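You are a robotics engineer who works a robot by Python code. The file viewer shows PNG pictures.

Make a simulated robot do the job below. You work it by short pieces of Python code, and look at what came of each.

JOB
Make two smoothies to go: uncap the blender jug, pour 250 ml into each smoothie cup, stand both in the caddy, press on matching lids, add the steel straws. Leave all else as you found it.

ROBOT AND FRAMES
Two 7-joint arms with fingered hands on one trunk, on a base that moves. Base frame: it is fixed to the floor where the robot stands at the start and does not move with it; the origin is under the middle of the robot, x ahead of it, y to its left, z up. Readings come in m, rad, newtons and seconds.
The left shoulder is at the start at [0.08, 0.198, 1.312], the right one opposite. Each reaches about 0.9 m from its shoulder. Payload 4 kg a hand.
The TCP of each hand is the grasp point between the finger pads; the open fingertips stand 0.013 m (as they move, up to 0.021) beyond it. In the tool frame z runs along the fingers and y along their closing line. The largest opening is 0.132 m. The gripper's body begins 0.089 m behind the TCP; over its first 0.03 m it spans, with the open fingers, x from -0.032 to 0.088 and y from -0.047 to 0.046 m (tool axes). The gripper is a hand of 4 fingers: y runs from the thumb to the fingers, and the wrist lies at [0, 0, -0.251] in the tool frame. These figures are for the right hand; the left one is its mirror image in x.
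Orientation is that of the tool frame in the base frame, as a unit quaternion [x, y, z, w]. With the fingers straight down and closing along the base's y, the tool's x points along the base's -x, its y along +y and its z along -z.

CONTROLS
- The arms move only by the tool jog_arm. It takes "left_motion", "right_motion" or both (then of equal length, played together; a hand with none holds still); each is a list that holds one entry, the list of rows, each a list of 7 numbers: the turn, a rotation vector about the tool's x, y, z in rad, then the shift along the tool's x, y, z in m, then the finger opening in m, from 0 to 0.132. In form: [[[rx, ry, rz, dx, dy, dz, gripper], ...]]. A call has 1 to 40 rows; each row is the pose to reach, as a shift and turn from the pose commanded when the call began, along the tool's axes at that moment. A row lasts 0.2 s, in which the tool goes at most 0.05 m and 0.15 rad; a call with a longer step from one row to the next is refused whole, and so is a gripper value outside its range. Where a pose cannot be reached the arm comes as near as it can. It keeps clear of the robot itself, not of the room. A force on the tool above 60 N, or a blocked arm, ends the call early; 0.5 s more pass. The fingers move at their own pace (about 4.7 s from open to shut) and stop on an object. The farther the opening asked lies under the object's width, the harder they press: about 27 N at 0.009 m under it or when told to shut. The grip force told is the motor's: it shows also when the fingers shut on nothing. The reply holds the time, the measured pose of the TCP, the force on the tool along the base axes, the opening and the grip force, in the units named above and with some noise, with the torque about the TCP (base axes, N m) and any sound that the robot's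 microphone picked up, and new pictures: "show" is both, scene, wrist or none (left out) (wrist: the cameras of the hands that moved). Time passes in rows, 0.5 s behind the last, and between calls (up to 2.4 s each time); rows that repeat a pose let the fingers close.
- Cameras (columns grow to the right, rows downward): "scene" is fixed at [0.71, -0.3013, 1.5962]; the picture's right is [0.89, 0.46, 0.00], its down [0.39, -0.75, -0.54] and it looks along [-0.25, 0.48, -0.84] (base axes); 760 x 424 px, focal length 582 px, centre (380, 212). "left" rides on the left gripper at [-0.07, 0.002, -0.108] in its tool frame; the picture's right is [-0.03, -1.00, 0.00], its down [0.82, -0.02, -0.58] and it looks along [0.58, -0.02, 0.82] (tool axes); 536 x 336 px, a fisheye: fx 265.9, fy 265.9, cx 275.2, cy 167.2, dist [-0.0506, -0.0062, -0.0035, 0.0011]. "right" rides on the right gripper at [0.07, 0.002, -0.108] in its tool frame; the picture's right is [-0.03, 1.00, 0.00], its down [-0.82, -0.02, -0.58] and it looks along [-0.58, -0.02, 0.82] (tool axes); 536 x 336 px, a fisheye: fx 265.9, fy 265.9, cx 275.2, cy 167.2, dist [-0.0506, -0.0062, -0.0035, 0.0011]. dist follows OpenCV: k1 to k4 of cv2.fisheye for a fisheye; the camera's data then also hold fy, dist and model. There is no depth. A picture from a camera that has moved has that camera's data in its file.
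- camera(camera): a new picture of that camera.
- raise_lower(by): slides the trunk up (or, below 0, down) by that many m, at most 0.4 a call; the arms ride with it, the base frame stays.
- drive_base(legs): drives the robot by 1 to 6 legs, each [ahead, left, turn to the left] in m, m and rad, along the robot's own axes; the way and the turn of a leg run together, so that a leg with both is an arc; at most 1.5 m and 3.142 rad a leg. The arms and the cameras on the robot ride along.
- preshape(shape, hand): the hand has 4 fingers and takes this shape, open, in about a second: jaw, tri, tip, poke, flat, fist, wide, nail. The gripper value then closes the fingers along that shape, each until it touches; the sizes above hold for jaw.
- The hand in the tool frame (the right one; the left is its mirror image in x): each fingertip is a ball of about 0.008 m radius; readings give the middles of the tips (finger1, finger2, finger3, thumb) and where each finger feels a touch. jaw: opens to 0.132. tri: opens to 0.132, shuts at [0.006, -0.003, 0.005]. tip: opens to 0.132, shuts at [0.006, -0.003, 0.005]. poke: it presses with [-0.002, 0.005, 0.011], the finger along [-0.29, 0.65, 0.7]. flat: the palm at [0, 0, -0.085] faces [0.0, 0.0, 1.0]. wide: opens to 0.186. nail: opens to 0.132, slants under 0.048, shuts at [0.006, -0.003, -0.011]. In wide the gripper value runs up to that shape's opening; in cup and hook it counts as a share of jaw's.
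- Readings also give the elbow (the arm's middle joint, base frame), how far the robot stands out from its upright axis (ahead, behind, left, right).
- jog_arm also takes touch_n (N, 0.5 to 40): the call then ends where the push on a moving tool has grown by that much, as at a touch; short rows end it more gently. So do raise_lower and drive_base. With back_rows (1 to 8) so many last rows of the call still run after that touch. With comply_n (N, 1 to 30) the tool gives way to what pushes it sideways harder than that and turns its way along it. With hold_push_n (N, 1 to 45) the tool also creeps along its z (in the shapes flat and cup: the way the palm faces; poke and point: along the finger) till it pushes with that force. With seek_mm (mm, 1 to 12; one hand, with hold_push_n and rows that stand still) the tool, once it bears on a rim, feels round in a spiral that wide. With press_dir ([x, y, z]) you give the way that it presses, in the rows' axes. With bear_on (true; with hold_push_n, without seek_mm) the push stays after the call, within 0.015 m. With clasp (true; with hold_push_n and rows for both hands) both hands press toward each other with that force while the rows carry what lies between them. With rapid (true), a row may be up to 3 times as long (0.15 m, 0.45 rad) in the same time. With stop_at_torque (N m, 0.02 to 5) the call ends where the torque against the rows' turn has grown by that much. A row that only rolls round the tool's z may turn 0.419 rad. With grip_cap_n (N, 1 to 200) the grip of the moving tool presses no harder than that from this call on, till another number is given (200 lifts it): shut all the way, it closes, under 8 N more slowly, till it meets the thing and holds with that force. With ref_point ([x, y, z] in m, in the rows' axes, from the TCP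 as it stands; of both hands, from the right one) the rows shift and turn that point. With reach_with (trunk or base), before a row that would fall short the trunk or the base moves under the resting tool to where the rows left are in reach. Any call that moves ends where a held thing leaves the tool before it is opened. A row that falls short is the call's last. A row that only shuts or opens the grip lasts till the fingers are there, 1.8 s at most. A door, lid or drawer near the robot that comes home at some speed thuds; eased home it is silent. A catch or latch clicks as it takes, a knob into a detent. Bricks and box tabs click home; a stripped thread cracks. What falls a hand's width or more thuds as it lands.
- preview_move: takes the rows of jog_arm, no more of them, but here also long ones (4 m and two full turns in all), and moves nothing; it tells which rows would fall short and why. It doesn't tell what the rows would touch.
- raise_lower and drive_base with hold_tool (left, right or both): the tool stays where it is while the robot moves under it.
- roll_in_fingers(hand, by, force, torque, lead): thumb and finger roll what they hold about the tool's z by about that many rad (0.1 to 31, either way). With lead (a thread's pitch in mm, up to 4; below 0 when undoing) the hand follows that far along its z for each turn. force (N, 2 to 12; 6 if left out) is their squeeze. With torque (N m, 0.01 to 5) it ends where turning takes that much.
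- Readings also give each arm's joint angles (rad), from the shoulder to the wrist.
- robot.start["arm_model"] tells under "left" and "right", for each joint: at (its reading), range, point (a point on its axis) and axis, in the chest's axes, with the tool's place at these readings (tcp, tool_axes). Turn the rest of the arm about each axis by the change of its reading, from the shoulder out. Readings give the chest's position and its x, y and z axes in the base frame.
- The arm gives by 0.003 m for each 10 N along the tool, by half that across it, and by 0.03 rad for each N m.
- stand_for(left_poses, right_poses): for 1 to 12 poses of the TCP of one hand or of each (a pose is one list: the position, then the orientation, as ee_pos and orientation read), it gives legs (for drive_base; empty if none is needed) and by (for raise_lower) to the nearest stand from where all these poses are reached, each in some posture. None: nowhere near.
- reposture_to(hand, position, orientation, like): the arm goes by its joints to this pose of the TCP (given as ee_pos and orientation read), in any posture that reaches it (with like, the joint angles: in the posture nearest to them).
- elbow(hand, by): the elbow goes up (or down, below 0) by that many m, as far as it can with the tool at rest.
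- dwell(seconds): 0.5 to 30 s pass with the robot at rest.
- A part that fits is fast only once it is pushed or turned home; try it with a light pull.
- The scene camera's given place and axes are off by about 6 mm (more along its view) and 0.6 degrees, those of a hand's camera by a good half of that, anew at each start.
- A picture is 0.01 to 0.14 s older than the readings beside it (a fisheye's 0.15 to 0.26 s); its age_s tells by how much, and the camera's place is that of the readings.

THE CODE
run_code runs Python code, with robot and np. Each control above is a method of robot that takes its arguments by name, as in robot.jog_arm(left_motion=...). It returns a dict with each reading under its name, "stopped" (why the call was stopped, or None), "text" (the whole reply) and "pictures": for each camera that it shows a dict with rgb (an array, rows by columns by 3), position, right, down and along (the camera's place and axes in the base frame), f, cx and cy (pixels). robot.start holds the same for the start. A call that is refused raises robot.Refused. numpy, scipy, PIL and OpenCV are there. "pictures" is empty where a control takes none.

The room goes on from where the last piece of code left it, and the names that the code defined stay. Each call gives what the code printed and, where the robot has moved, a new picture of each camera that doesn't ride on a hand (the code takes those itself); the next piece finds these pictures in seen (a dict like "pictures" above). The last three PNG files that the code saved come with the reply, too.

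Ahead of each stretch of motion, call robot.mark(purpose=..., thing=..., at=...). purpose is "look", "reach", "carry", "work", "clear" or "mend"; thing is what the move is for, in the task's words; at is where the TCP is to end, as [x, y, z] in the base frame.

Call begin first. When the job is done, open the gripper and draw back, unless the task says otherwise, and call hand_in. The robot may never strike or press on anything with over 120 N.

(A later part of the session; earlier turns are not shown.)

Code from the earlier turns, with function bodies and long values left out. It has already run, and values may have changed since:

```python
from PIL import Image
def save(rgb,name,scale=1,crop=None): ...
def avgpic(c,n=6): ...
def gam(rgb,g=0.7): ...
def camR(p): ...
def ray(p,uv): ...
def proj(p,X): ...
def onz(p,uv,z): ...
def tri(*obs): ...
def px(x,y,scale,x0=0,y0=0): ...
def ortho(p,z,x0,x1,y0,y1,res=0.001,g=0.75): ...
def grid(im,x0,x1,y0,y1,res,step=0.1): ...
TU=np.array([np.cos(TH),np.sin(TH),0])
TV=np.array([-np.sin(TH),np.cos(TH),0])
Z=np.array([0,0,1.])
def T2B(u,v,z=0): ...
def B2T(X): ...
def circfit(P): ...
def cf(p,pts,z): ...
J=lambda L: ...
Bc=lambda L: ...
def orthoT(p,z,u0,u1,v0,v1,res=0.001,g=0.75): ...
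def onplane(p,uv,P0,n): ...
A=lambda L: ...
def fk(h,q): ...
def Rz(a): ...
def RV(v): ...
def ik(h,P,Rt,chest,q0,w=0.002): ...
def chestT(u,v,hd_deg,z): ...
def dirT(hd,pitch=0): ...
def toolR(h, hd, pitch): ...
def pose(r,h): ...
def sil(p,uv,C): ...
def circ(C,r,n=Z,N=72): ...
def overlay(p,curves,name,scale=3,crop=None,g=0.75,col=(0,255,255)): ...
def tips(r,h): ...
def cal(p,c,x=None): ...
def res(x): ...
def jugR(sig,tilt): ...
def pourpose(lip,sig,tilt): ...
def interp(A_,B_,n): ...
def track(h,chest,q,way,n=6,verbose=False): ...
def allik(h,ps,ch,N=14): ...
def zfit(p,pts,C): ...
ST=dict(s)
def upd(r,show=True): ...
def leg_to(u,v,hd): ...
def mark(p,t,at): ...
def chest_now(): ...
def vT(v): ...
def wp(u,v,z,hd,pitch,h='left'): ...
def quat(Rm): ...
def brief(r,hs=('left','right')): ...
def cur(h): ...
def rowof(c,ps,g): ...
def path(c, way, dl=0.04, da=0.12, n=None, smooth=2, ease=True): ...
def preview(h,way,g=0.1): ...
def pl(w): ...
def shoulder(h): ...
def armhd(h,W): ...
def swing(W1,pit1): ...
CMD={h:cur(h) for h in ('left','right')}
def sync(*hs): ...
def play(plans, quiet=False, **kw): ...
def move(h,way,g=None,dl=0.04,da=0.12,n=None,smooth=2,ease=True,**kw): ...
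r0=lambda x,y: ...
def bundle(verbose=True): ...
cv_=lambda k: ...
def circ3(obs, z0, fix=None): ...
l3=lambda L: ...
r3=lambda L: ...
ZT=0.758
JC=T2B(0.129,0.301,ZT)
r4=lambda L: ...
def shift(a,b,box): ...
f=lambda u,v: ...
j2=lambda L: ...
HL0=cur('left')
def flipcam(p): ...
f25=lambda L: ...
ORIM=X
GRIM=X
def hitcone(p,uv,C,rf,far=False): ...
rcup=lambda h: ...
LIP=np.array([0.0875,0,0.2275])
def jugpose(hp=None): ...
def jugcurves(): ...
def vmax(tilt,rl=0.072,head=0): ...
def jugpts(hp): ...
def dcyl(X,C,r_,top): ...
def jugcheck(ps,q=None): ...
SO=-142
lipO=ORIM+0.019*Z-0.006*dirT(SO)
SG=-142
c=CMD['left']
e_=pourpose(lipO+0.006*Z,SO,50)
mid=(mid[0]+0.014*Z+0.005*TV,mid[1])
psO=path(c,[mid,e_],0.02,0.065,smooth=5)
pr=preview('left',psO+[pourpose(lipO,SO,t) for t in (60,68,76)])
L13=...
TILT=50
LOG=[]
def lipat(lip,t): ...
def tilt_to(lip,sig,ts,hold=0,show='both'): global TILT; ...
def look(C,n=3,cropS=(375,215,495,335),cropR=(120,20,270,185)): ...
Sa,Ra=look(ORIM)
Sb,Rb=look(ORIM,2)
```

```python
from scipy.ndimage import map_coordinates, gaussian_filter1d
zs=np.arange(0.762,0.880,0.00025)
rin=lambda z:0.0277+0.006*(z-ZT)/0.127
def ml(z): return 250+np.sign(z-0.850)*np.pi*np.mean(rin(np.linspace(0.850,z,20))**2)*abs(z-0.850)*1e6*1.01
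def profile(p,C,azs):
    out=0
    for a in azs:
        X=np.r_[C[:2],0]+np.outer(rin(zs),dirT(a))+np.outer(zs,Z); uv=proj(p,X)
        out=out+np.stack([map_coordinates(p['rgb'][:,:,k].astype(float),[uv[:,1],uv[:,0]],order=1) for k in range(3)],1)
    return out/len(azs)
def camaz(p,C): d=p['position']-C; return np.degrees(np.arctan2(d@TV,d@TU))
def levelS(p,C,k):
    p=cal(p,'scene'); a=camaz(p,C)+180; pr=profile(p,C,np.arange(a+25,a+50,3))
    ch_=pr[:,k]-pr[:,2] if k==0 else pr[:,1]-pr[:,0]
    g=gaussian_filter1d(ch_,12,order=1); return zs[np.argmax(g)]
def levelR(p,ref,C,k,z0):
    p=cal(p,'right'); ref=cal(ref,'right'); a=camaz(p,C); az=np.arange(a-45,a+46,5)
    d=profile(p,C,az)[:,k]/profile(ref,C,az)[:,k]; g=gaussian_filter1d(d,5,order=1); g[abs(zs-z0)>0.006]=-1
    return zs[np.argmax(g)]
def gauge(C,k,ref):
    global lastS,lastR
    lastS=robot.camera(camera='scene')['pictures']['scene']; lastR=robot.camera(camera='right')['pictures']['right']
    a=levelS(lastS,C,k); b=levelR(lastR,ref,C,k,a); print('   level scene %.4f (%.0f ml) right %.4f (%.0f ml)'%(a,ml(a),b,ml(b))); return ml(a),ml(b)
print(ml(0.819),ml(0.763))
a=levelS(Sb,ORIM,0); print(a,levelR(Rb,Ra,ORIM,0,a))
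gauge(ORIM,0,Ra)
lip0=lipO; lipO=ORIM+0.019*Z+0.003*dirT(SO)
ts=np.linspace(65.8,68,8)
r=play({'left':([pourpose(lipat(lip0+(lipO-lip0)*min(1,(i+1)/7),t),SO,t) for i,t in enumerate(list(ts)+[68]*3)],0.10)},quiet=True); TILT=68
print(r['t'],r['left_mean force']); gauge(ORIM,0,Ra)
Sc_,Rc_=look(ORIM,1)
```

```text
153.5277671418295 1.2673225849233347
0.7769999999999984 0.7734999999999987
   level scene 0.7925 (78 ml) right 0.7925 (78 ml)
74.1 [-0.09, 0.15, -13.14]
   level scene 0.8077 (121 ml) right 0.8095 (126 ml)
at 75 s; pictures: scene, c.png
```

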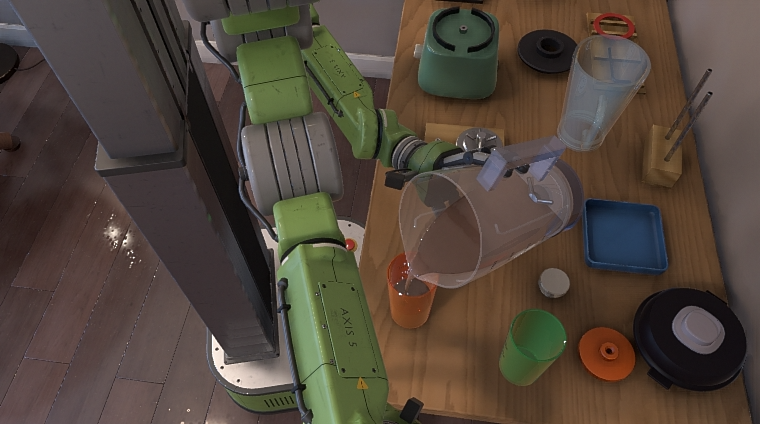

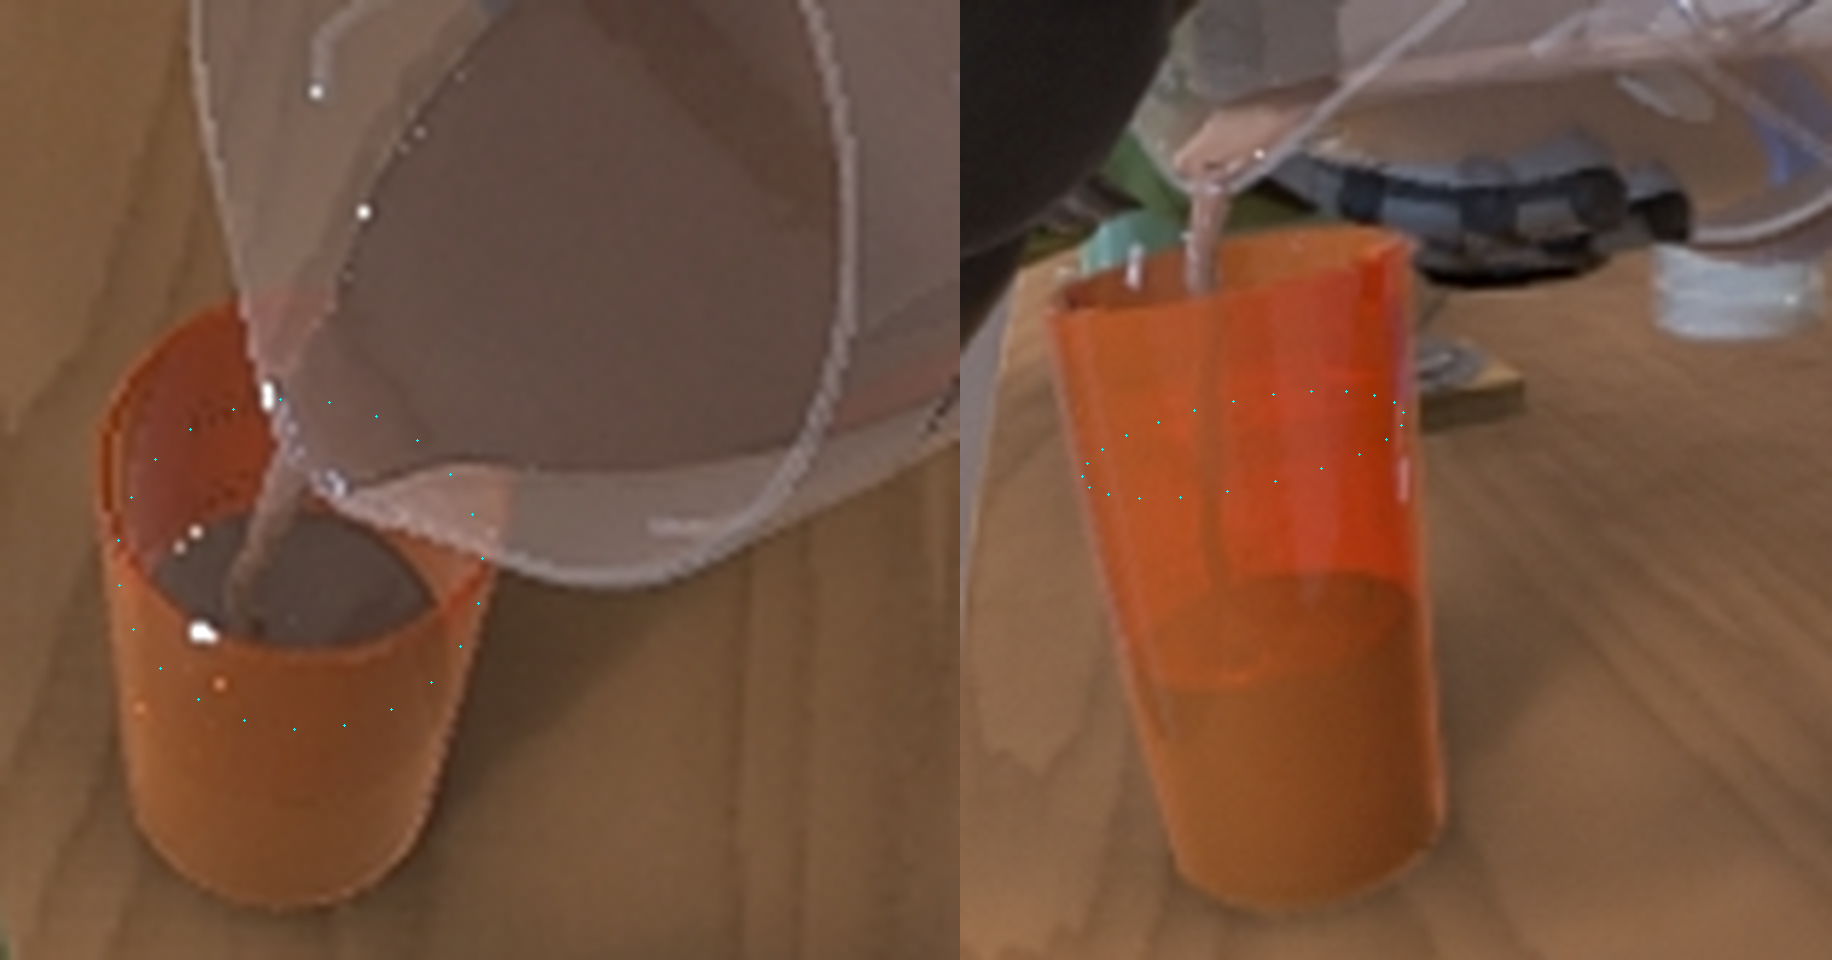

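```python
import time
def levelS(p,C,k):
    p=cal(p,'scene'); a=camaz(p,C)+180; pr=profile(p,C,np.arange(a+35,a+60,3))
    ch_=pr[:,k]-pr[:,2] if k==0 else pr[:,1]-pr[:,0]
    g=gaussian_filter1d(ch_,12,order=1); return zs[np.argmax(g)]
def hold_gauge(ps,C,k,ref):
    r=play({'left':(ps,0.10)},quiet=True,show='scene'); p=r['pictures']['scene']
    return r['t']-p['age_s'],ml(levelS(p,C,k))
lip0=lipO; lipO=ORIM+0.019*Z-0.001*dirT(SO)
v0=gauge(ORIM,0,Ra)[0]
ts=np.linspace(68.4,70,5)
t1,v1=hold_gauge([pourpose(lipat(lip0+(lipO-lip0)*(i+1)/5,t),SO,t) for i,t in enumerate(ts)],ORIM,0,Ra); print(t1,v1)
hist=[v1]
for i in range(40):
    if np.mean(hist[-2:])>=238: break
    a,b=gauge(ORIM,0,Ra); hist.append((a+b)/2)
r=tilt_to(lipO,SO,[67.5,64.5,62.5,62],5)
gauge(ORIM,0,Ra)
Sd,Rd=look(ORIM,3)
```

```text
level scene 0.8245 (170 ml) right 0.8245 (170 ml)
78.712 184.43077053805834
   level scene 0.8307 (189 ml) right 0.8320 (193 ml)
   level scene 0.8337 (198 ml) right 0.8355 (204 ml)
   level scene 0.8360 (205 ml) right 0.8380 (212 ml)
   level scene 0.8382 (212 ml) right 0.8390 (215 ml)
   level scene 0.8397 (217 ml) right 0.8410 (221 ml)
   level scene 0.8412 (222 ml) right 0.8432 (228 ml)
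   level scene 0.8425 (226 ml) right 0.8442 (231 ml)
   level scene 0.8445 (232 ml) right 0.8455 (235 ml)
   level scene 0.8460 (237 ml) right 0.8465 (239 ml)
   level scene 0.8460 (237 ml) right 0.8480 (244 ml)
t 83.9 cmd 62 tilt 62.03 lip [0.0837 0.1398 0.9022] F [0.33, -0.26, -11.9] stopped None None []
   level scene 0.8492 (248 ml) right 0.8497 (249 ml)
at 85 s; pictures: scene, c.png
```

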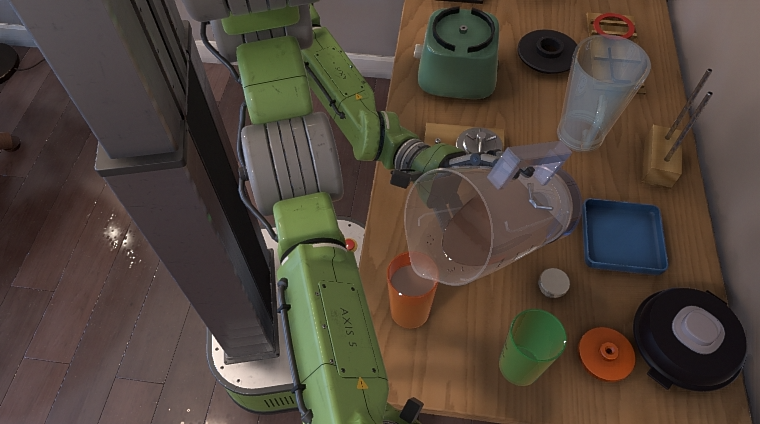

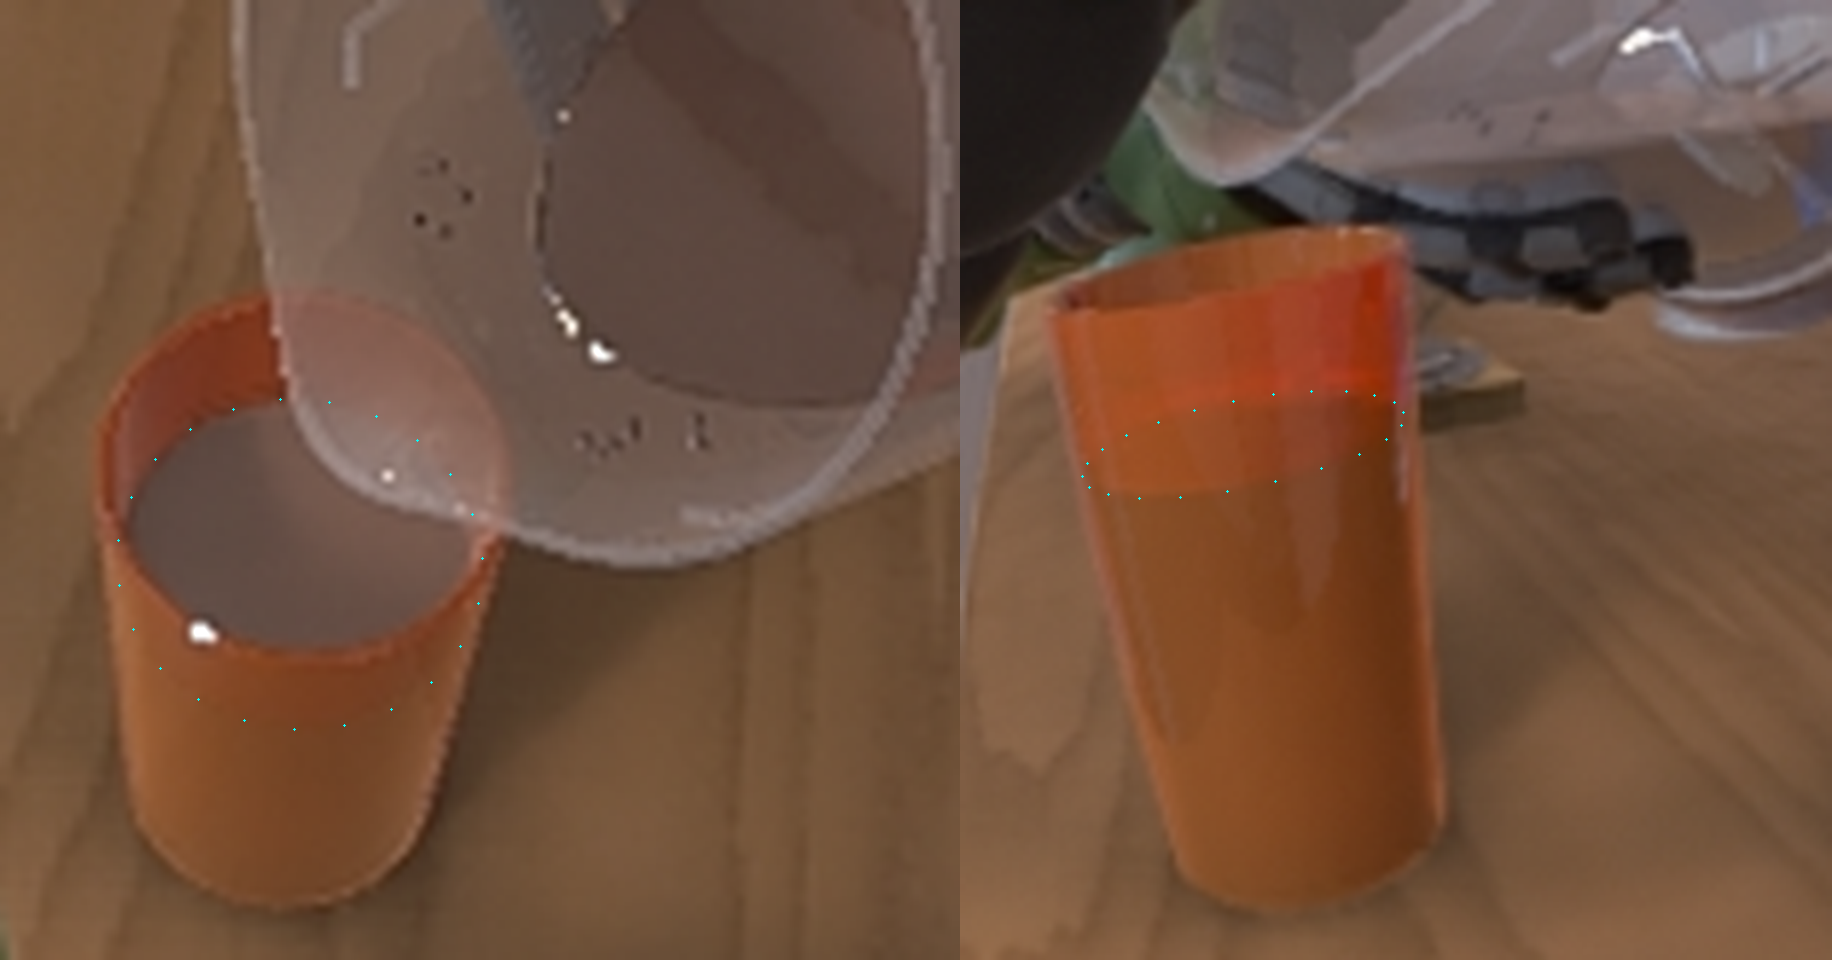

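```python
lipG=GRIM+0.019*Z-0.001*dirT(SG)
N=14; ps=[]
for i in range(1,N+1):
    t=i/N; w=t*t*(3-2*t)
    tl_=62-4*np.sin(np.pi*w)+2*w
    ps.append(pourpose(lipat(lipO+(lipG-lipO)*w,tl_)+0.008*np.sin(np.pi*w)*Z,SO,tl_))
q=jugcheck(ps[::3])
pr=preview('left',ps+[pourpose(lipG,SG,80)])
if pr['text'].startswith('every'):
    mark('carry','blender jug',ps[-1][0])
    r=play({'left':(ps+[ps[-1]]*3,0.10)})
    P_,Rj=jugpose(); print('lip',B2T(P_+Rj@LIP),np.degrees(np.arccos(Rj[2,2])))
    Se,Re=look(GRIM,3,(480,270,600,390),(255,20,405,185))
```

```text
tilt 62 lip [0.088 0.14  0.903] table 0.063 or 0.016 gr 0.065 cap 0.052 wr [0.01 0.38 0.88] [-1.08 -0.21  0.11  1.39  0.14  0.58  0.1 ] 0.000
tilt 60 lip [0.118 0.128 0.908] table 0.062 or 0.023 gr 0.045 cap 0.041 wr [0.04 0.36 0.88] [-1.04 -0.12  0.11  1.32  0.08  0.55  0.2 ] 0.000
tilt 59 lip [0.168 0.107 0.912] table 0.062 or 0.058 gr 0.022 cap 0.041 wr [0.08 0.34 0.89] [-0.98  0.04  0.08  1.16 -0.03  0.54  0.34] 0.000
tilt 61 lip [0.218 0.086 0.908] table 0.066 or 0.094 gr 0.015 cap 0.062 wr [0.14 0.32 0.89] [-0.94  0.26  0.02  0.95 -0.16  0.62  0.39] 0.000
tilt 64 lip [0.249 0.074 0.903] table 0.071 or 0.120 gr 0.016 cap 0.080 wr [0.17 0.31 0.89] [-0.91  0.43 -0.04  0.76 -0.24  0.72  0.37] 0.000
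every row is in reach
left fingertips at the last pose, as now bent (base frame): [[0.813, 0.133, 1.043], [0.83, 0.164, 1.033], [0.847, 0.126, 0.906], [0.832, 0.092, 0.908]]
t 88.7 stopped None chest z 1.3312
left T [0.3585 0.1531 0.9375] F [0.5, -0.4, -11.8] M [-0.18, 0.13, 0.04] w 0.1198 g 26.9 q [-0.922, 0.396, -0.007, 0.803, -0.223, 0.675, 0.37]
   left_mean force : [0.04, 0.19, -11.6]
   left_touch : [[-0.019, 0.0624, -0.0011], [0.0182, 0.0582, 0.005], [0.0183, -0.0659, 0.004], [-0.0193, -0.0674, -0.0222]]
   right_mean force : [0.16, -0.22, -0.12]
   left joints allow a turn about the tool's z of : [3.316, -2.618]
lip [0.2492 0.0713 0.9043] 63.85656213641304
at 89 s; pictures: scene, c.png
```

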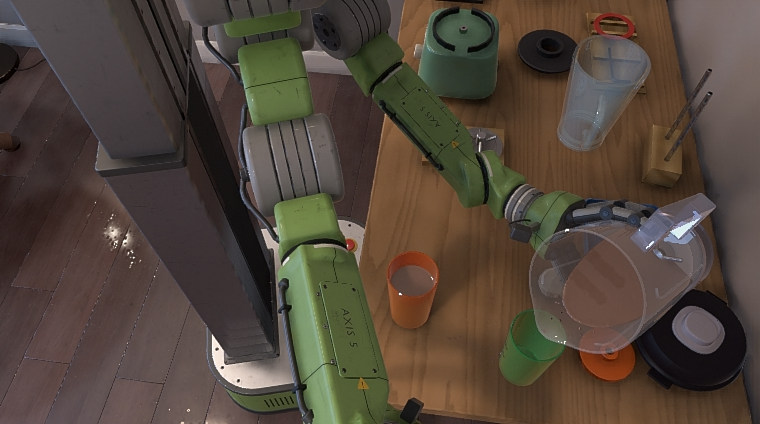

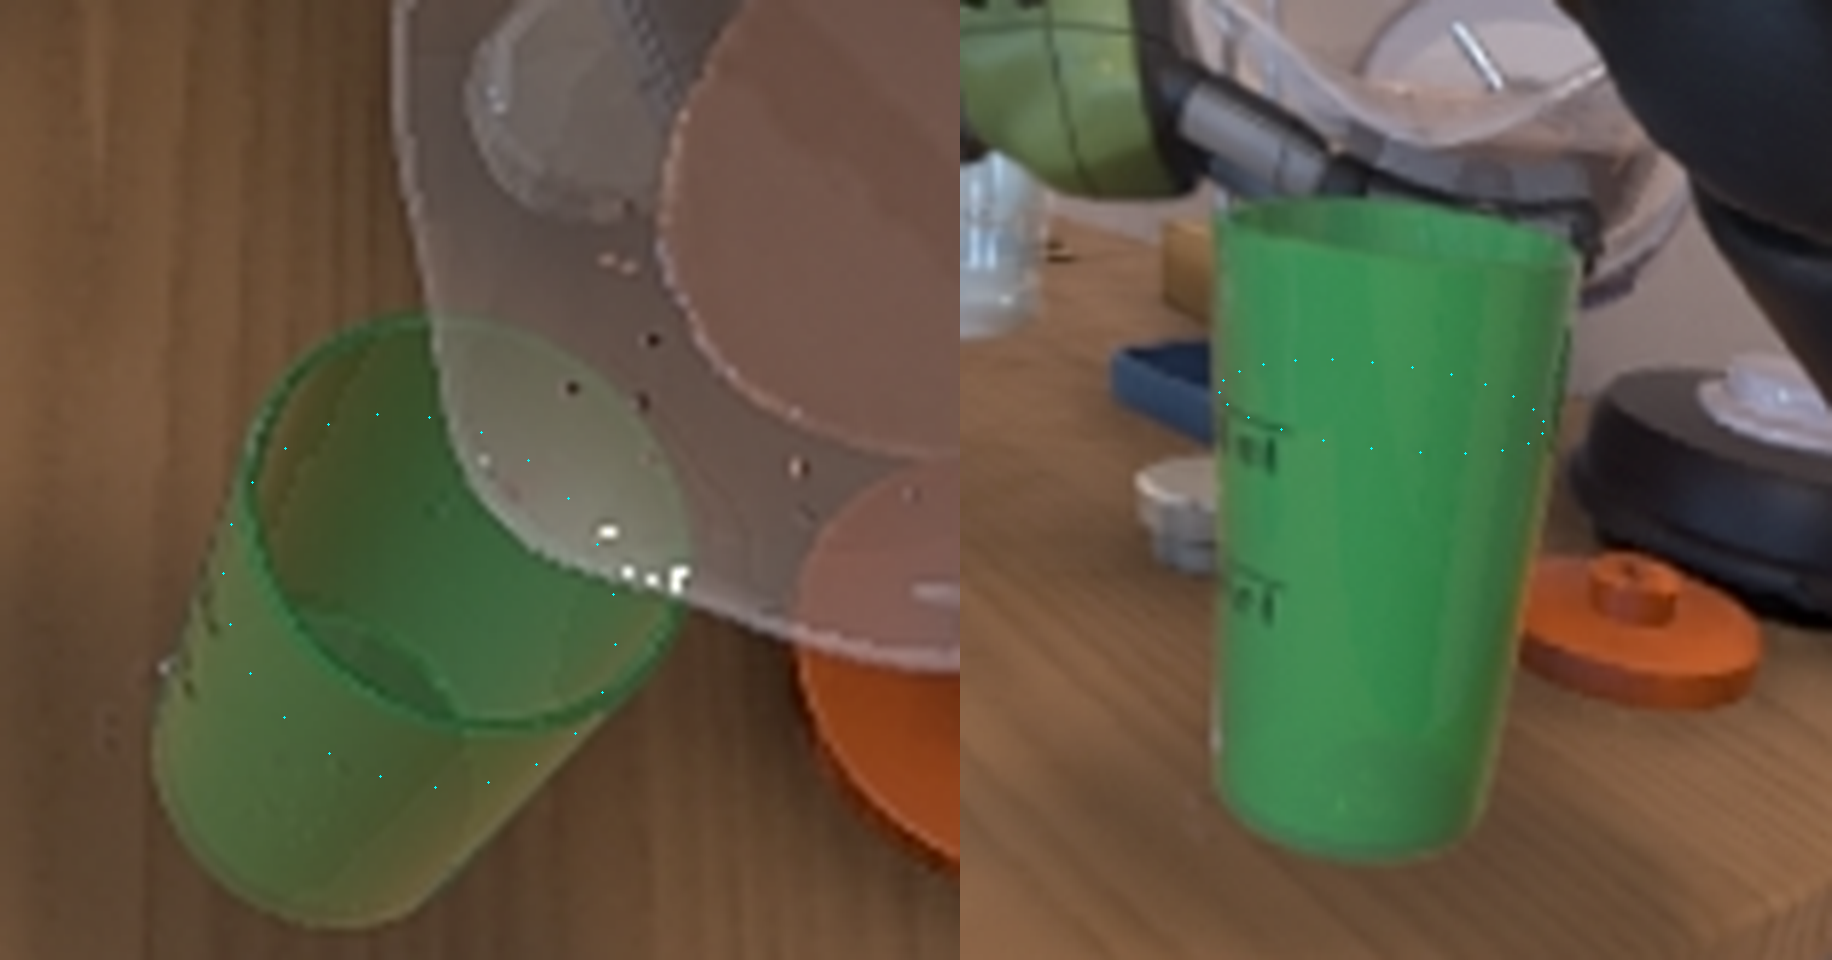

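```python
L14=avgpic('left',3)
print('handle',shift(L13,L14,(100,0,170,50)),'marks',shift(L13,L14,(283,28,338,52)))
overlay(cal(Se,'scene'),jugcurves(),'a.png',4,(480,180,730,400),0.9)
save(L14['rgb'],'b.png',2.5); print(ST['left_fingertips'])
```

```text
handle (array([0.6154, 0.4893], dtype=float32), 0.9726782806421159) marks (array([-1.2148,  2.3741], dtype=float32), 0.9606638555972558)
[[-0.0175, 0.0659, 0.0048], [0.0178, 0.0633, 0.0058], [0.0186, -0.0707, 0.0028], [-0.0188, -0.0771, 0.0022]]
at 89 s; pictures: a.png, b.png
```

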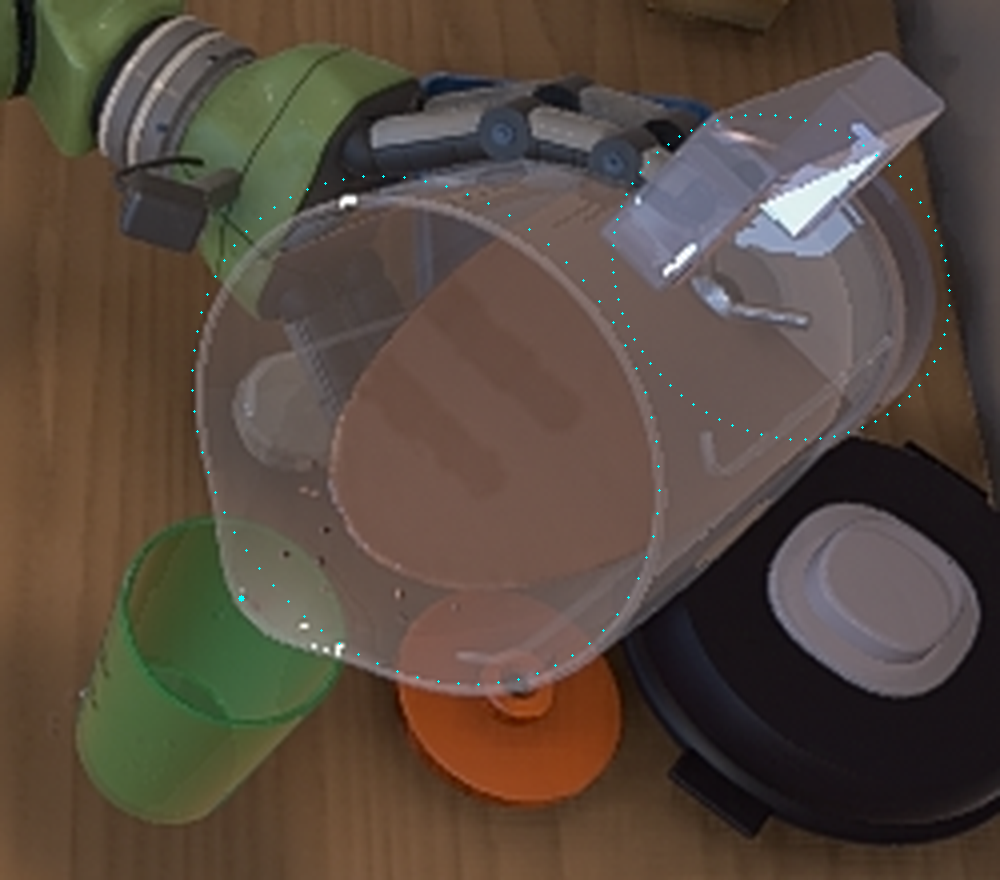

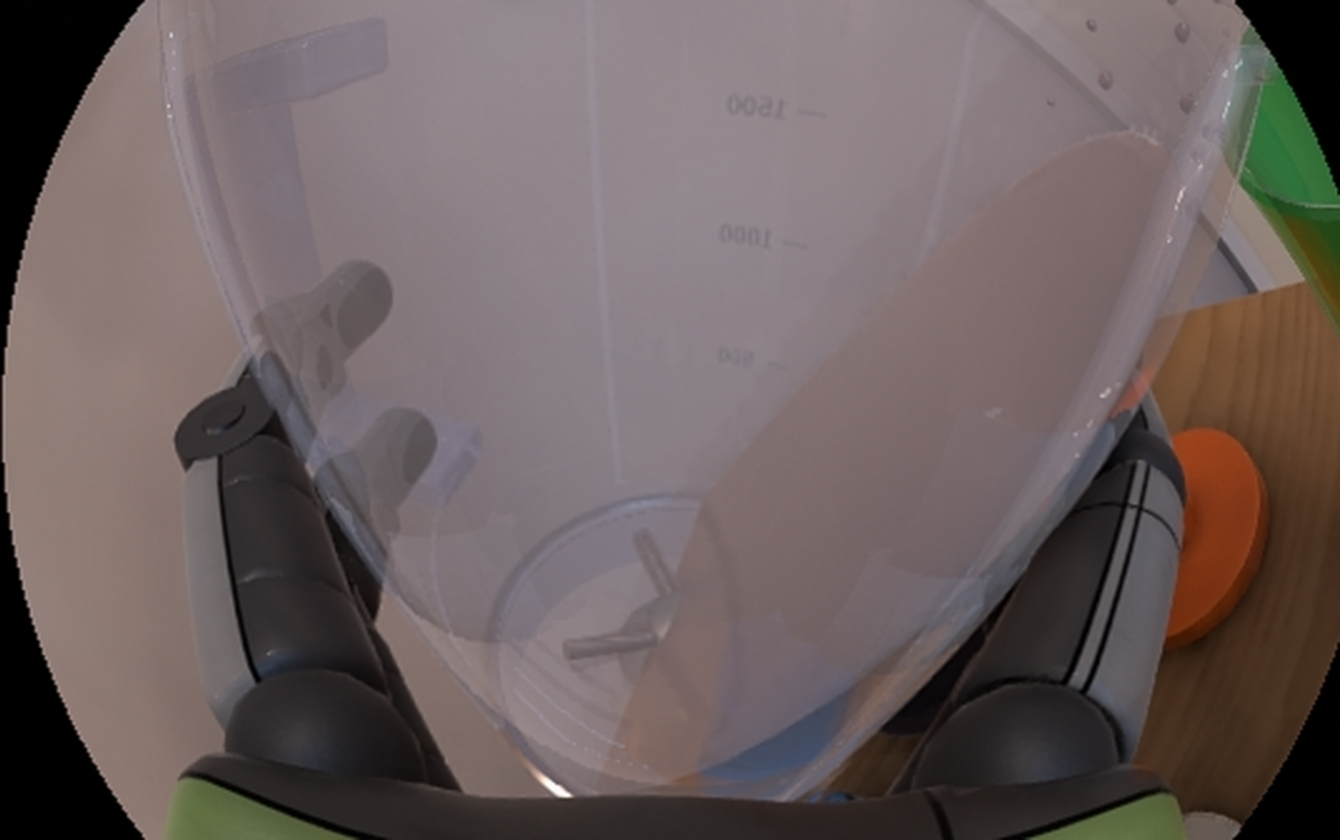

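```python
mark('work','pour into the green smoothie cup',pourpose(lipG,SG,78)[0])
r=tilt_to(lipG,SG,[64.8,66,67.2,68.3,69.2]+list(np.linspace(69.8,74.5,15)))
gauge(GRIM,1,Re)
Sf,Rf_=look(GRIM,1,(480,270,600,390),(255,20,405,185))
```

```text
t 93.7 cmd 74.5 tilt 74.18 lip [0.2501 0.0727 0.903 ] F [0.4, -0.1, -11.3] stopped None None []
   level scene 0.7950 (85 ml) right 0.7967 (90 ml)
at 94 s; pictures: scene, c.png
```

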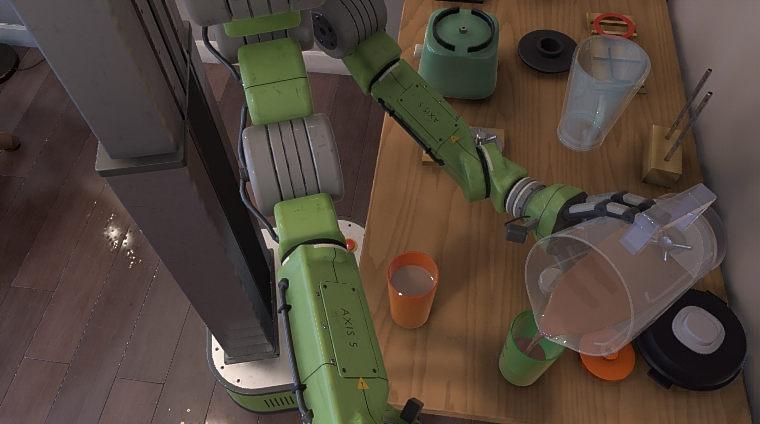

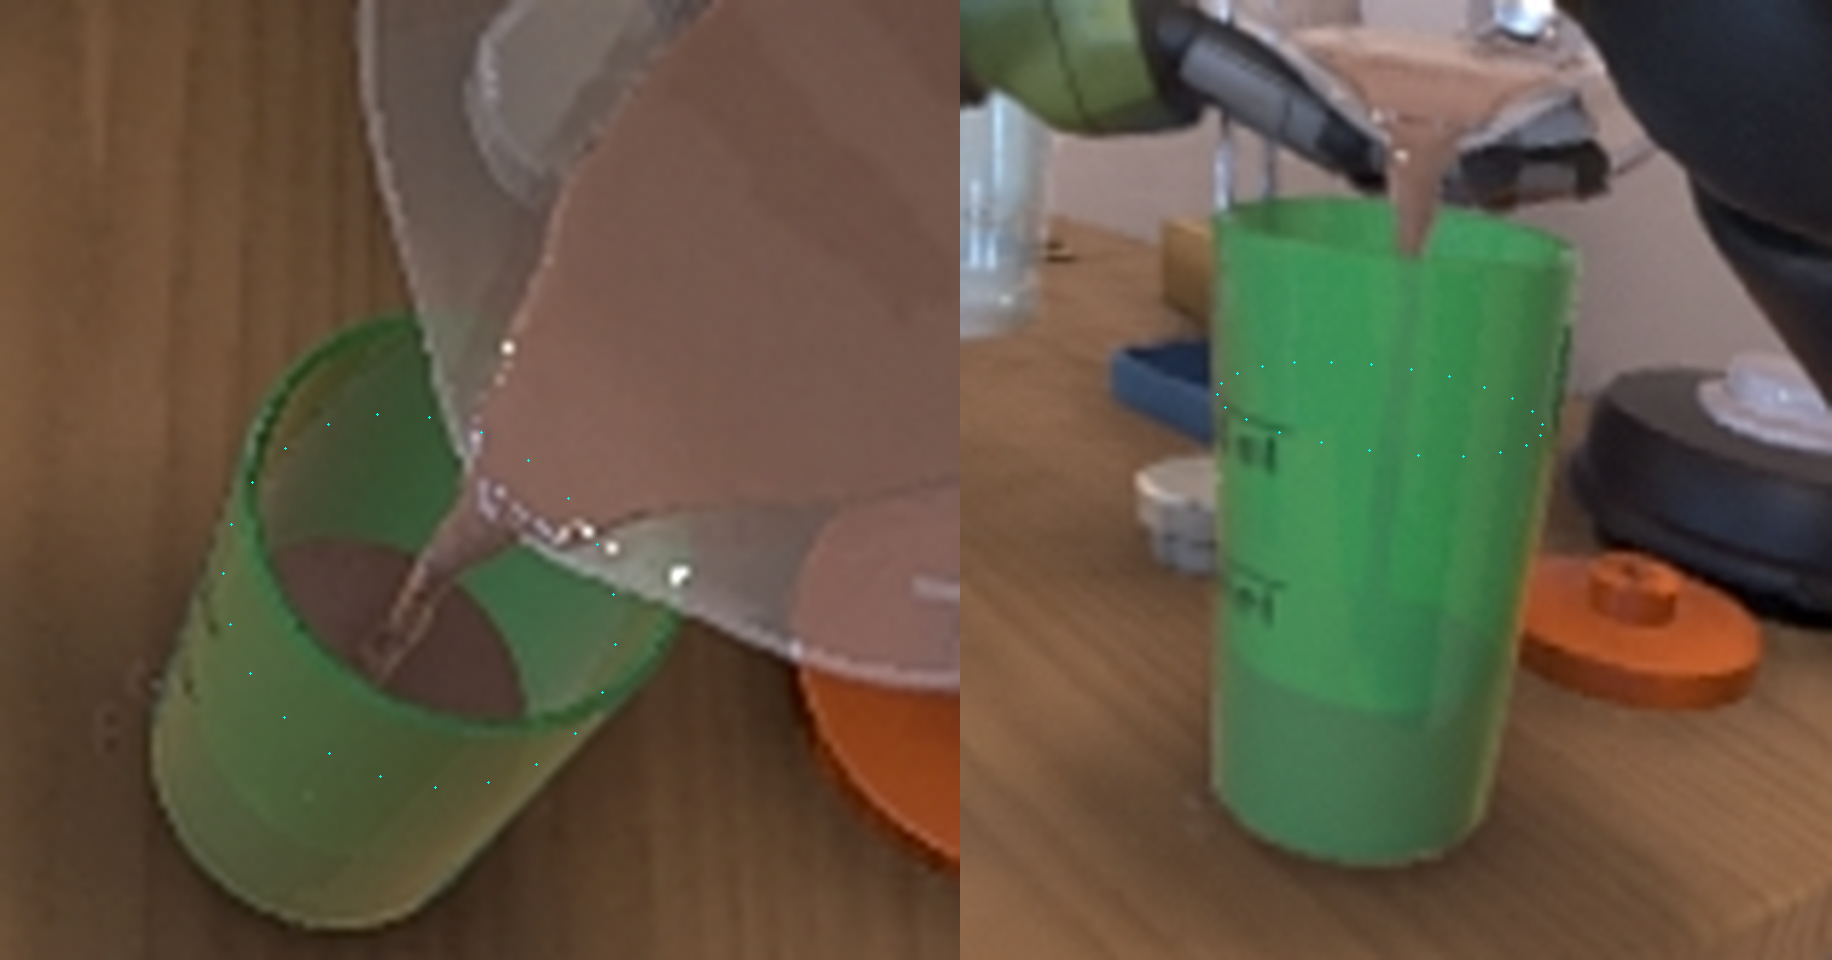

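```python
gauge(GRIM,1,Re)
tt=77.8
r=tilt_to(lipG,SG,np.linspace(75,tt,7))
hist=[np.mean(gauge(GRIM,1,Re))]
for i in range(60):
    if np.mean(hist[-2:])>=240: break
    a,b=gauge(GRIM,1,Re); hist.append((a+b)/2)
    if len(hist)>=6 and hist[-1]-hist[-6]<7 and tt<80:
        tt+=0.7; tilt_to(lipG,SG,[tt]); hist=hist[-1:]
r=tilt_to(lipG,SG,[tt-2.5,tt-5.5,tt-8,68,66,64.5,64],12)
gauge(GRIM,1,Re)
Sg,Rg=look(GRIM,4,(480,270,600,390),(255,20,405,185))
```

```text
level scene 0.8142 (140 ml) right 0.8167 (147 ml)
t 99.1 cmd 77.8 tilt 77.74 lip [0.2498 0.0722 0.9031] F [-0.2, 0.1, -10.1] stopped None None []
   level scene 0.8292 (184 ml) right 0.8317 (192 ml)
   level scene 0.8325 (194 ml) right 0.8357 (205 ml)
   level scene 0.8350 (202 ml) right 0.8385 (213 ml)
   level scene 0.8367 (208 ml) right 0.8402 (219 ml)
   level scene 0.8395 (216 ml) right 0.8420 (224 ml)
   level scene 0.8405 (219 ml) right 0.8437 (230 ml)
   level scene 0.8422 (225 ml) right 0.8450 (234 ml)
   level scene 0.8430 (227 ml) right 0.8465 (239 ml)
   level scene 0.8447 (233 ml) right 0.8472 (241 ml)
   level scene 0.8452 (235 ml) right 0.8480 (244 ml)
   level scene 0.8462 (238 ml) right 0.8490 (247 ml)
t 106.2 cmd 64 tilt 64.25 lip [0.25   0.0718 0.9037] F [0.03, 0.0, -9.17] stopped None None []
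   level scene 0.8492 (248 ml) right 0.8517 (256 ml)
at 106 s; pictures: scene, c.png
```

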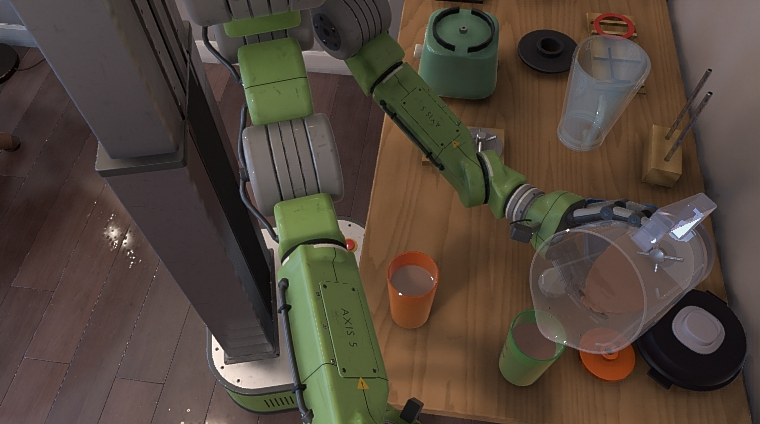

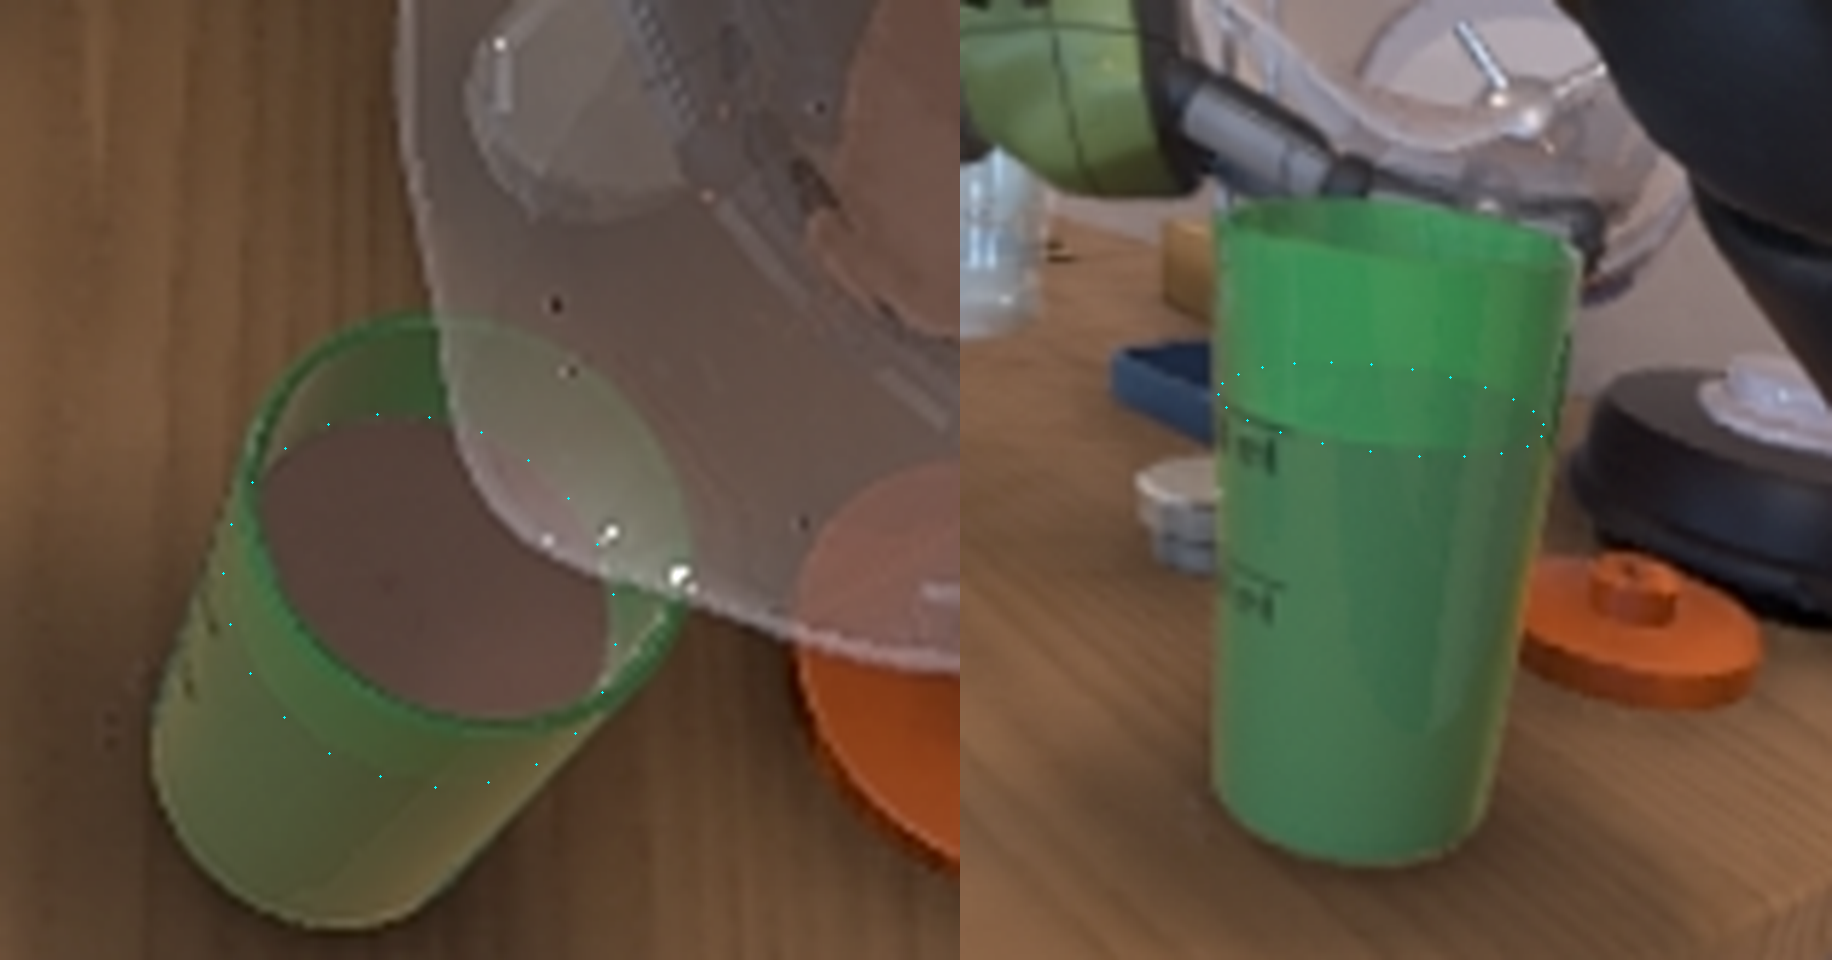

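```python
c=CMD['left']; HOME=(HL0[0]+0.014*Z,HL0[1])
m1=pourpose(lipG+0.045*Z-0.012*dirT(SG)+0.01*TV,SG-4,42)
m2=interp(m1,HOME,2)[0]; m2=(m2[0]+0.008*Z,m2[1])
ps=path(c,[m1,m2,HOME],0.026,0.085,smooth=4)
q=jugcheck(ps[::2]+ps[-1:])
pr=preview('left',ps)
```

```text
tilt 62 lip [0.251 0.074 0.907] table 0.067 or 0.125 gr 0.020 cap 0.080 wr [0.17 0.31 0.89] [-0.91  0.4  -0.    0.79 -0.24  0.67  0.43] 0.000
tilt 52 lip [0.254 0.08  0.927] table 0.054 or 0.139 gr 0.034 cap 0.072 wr [0.18 0.32 0.89] [-0.89  0.37  0.03  0.81 -0.27  0.59  0.66] 0.000
tilt 43 lip [0.246 0.095 0.946] table 0.043 or 0.142 gr 0.042 cap 0.056 wr [0.17 0.33 0.9 ] [-0.86  0.27  0.11  0.89 -0.41  0.48  1.  ] 0.000
tilt 35 lip [0.217 0.123 0.962] table 0.035 or 0.124 gr 0.044 cap 0.023 wr [0.16 0.36 0.91] [-0.83  0.04  0.37  0.92 -0.76  0.42  1.5 ] 0.001
tilt 28 lip [0.174 0.16  0.975] table 0.030 or 0.106 gr 0.049 cap 0.003 wr [0.13 0.4  0.92] [-0.77 -0.26  0.7   0.88 -1.17  0.5   1.96] 0.000
tilt 20 lip [0.133 0.198 0.986] table 0.025 or 0.085 gr 0.066 cap 0.007 wr [0.11 0.44 0.93] [-0.69 -0.47  0.89  0.89 -1.44  0.67  2.22] 0.000
tilt 13 lip [0.096 0.236 0.994] table 0.020 or 0.067 gr 0.094 cap 0.021 wr [0.09 0.48 0.93] [-0.6  -0.62  0.98  0.92 -1.62  0.88  2.36] 0.000
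tilt 5 lip [0.062 0.273 0.998] table 0.016 or 0.060 gr 0.129 cap 0.074 wr [0.07 0.51 0.92] [-0.5  -0.72  1.02  0.95 -1.78  1.13  2.42] 0.000
tilt 0 lip [0.04  0.299 1.   ] table 0.014 or 0.064 gr 0.157 cap 0.115 wr [0.06 0.54 0.92] [-0.41 -0.77  1.03  0.96 -1.89  1.32  2.43] 0.000
tilt 0 lip [0.04  0.299 1.   ] table 0.014 or 0.064 gr 0.157 cap 0.115 wr [0.06 0.54 0.92] [-0.41 -0.77  1.03  0.96 -1.89  1.32  2.43] 0.000
every row is in reach
left fingertips at the last pose, as now bent (base frame): [[0.626, 0.232, 0.907], [0.621, 0.233, 0.871], [0.514, 0.153, 0.872], [0.511, 0.148, 0.909]]
at 106 s; pictures: scene
```

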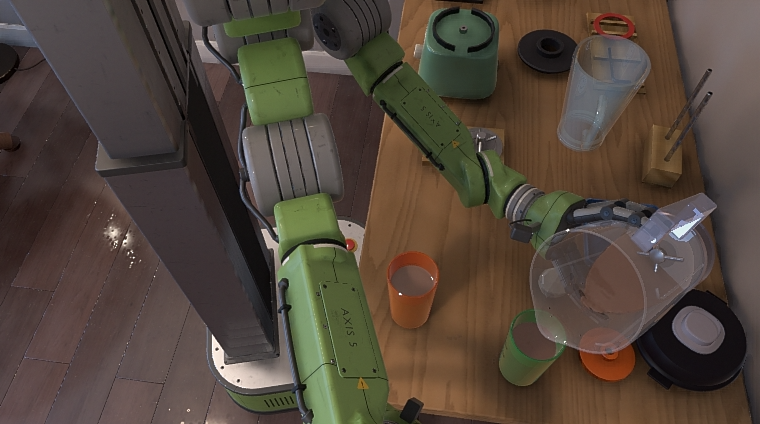

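```python
m1=(m1[0]+0.02*Z,m1[1]); m2=(m2[0]+0.035*Z,m2[1])
ps=path(c,[m1,m2,HOME],0.026,0.085,smooth=4)
q=jugcheck(ps[::3]+ps[-1:])
pr=preview('left',ps)
if pr['text'].startswith('every'):
    mark('carry','blender jug',HL0[0])
    r=play({'left':(ps,0.10)})
    if not r['stopped']:
        r=move('left',[(HL0[0]-0.006*Z,HL0[1])],0.10,dl=0.003,touch_n=5)
    S15=avgpic('scene',3); overlay(cal(S15,'scene'),[circ(JC,0.0575),circ(JC+0.2275*Z,0.0745)],'a.png',4,(370,80,620,400),0.9)
```

```text
tilt 62 lip [0.251 0.074 0.909] table 0.070 or 0.126 gr 0.021 cap 0.082 wr [0.17 0.31 0.89] [-0.91  0.39  0.    0.8  -0.24  0.66  0.43] 0.000
tilt 48 lip [0.253 0.085 0.95 ] table 0.063 or 0.150 gr 0.049 cap 0.077 wr [0.18 0.32 0.91] [-0.88  0.3   0.1   0.9  -0.31  0.48  0.83] 0.000
tilt 36 lip [0.221 0.119 0.984] table 0.060 or 0.143 gr 0.058 cap 0.043 wr [0.16 0.36 0.94] [-0.83 -0.05  0.56  0.85 -0.77  0.38  1.52] 0.001
tilt 25 lip [0.16  0.172 1.01 ] table 0.059 or 0.115 gr 0.064 cap 0.032 wr [0.12 0.42 0.96] [-0.75 -0.47  1.07  0.73 -1.29  0.55  2.09] 0.001
tilt 15 lip [0.106 0.225 1.016] table 0.046 or 0.079 gr 0.088 cap 0.036 wr [0.09 0.47 0.96] [-0.63 -0.71  1.24  0.75 -1.56  0.82  2.31] 0.000
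tilt 5 lip [0.06  0.276 1.006] table 0.023 or 0.061 gr 0.133 cap 0.078 wr [0.07 0.52 0.93] [-0.49 -0.82  1.26  0.75 -1.75  1.16  2.35] 0.000
tilt 0 lip [0.04  0.299 1.   ] table 0.014 or 0.064 gr 0.157 cap 0.115 wr [0.06 0.54 0.92] [-0.41 -0.84  1.24  0.74 -1.85  1.32  2.34] 0.000
every row is in reach
left fingertips at the last pose, as now bent (base frame): [[0.626, 0.232, 0.907], [0.621, 0.233, 0.871], [0.514, 0.153, 0.872], [0.511, 0.148, 0.909]]
t 111.0 stopped None chest z 1.3311
left T [0.1292 0.2971 0.8926] F [0.0, 1.0, -8.9] M [-0.05, 0.05, 0.04] w 0.1188 g 26.8 q [-0.422, -0.731, 0.934, 1.051, -1.899, 1.302, 2.471]
   left_touch : [[-0.0183, 0.0638, -0.0017], [0.018, 0.0615, 0.0029], [0.0176, -0.064, 0.0041], [-0.0191, -0.0649, -0.0206]]
   left joints allow a turn about the tool's z of : [5.585, -0.698]
t 113.2 stopped stopped in row 8 (left hand): the force on the tool changed by as much as was asked; the commanded pose now lies on the row's line, as far along as the tool got chest z 1.3311
left T [0.1299 0.2976 0.8789] F [-0.4, 0.2, -6.5] M [-0.17, -0.01, -0.03] w 0.1188 g 26.7 q [-0.422, -0.693, 0.899, 1.011, -1.881, 1.307, 2.433]
   left_touch : [[-0.0195, 0.0642, -0.0022], [0.0177, 0.0607, 0.0028], [0.0182, -0.0638, 0.0037], [-0.0186, -0.066, -0.021]]
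   left joints allow a turn about the tool's z of : [5.585, -0.698]
   stopped in row 8 (left hand) : the force on the tool changed by as much as was asked; the commanded pose now lies on the row's line, as far along as the tool got
at 113 s; pictures: scene, a.png
```

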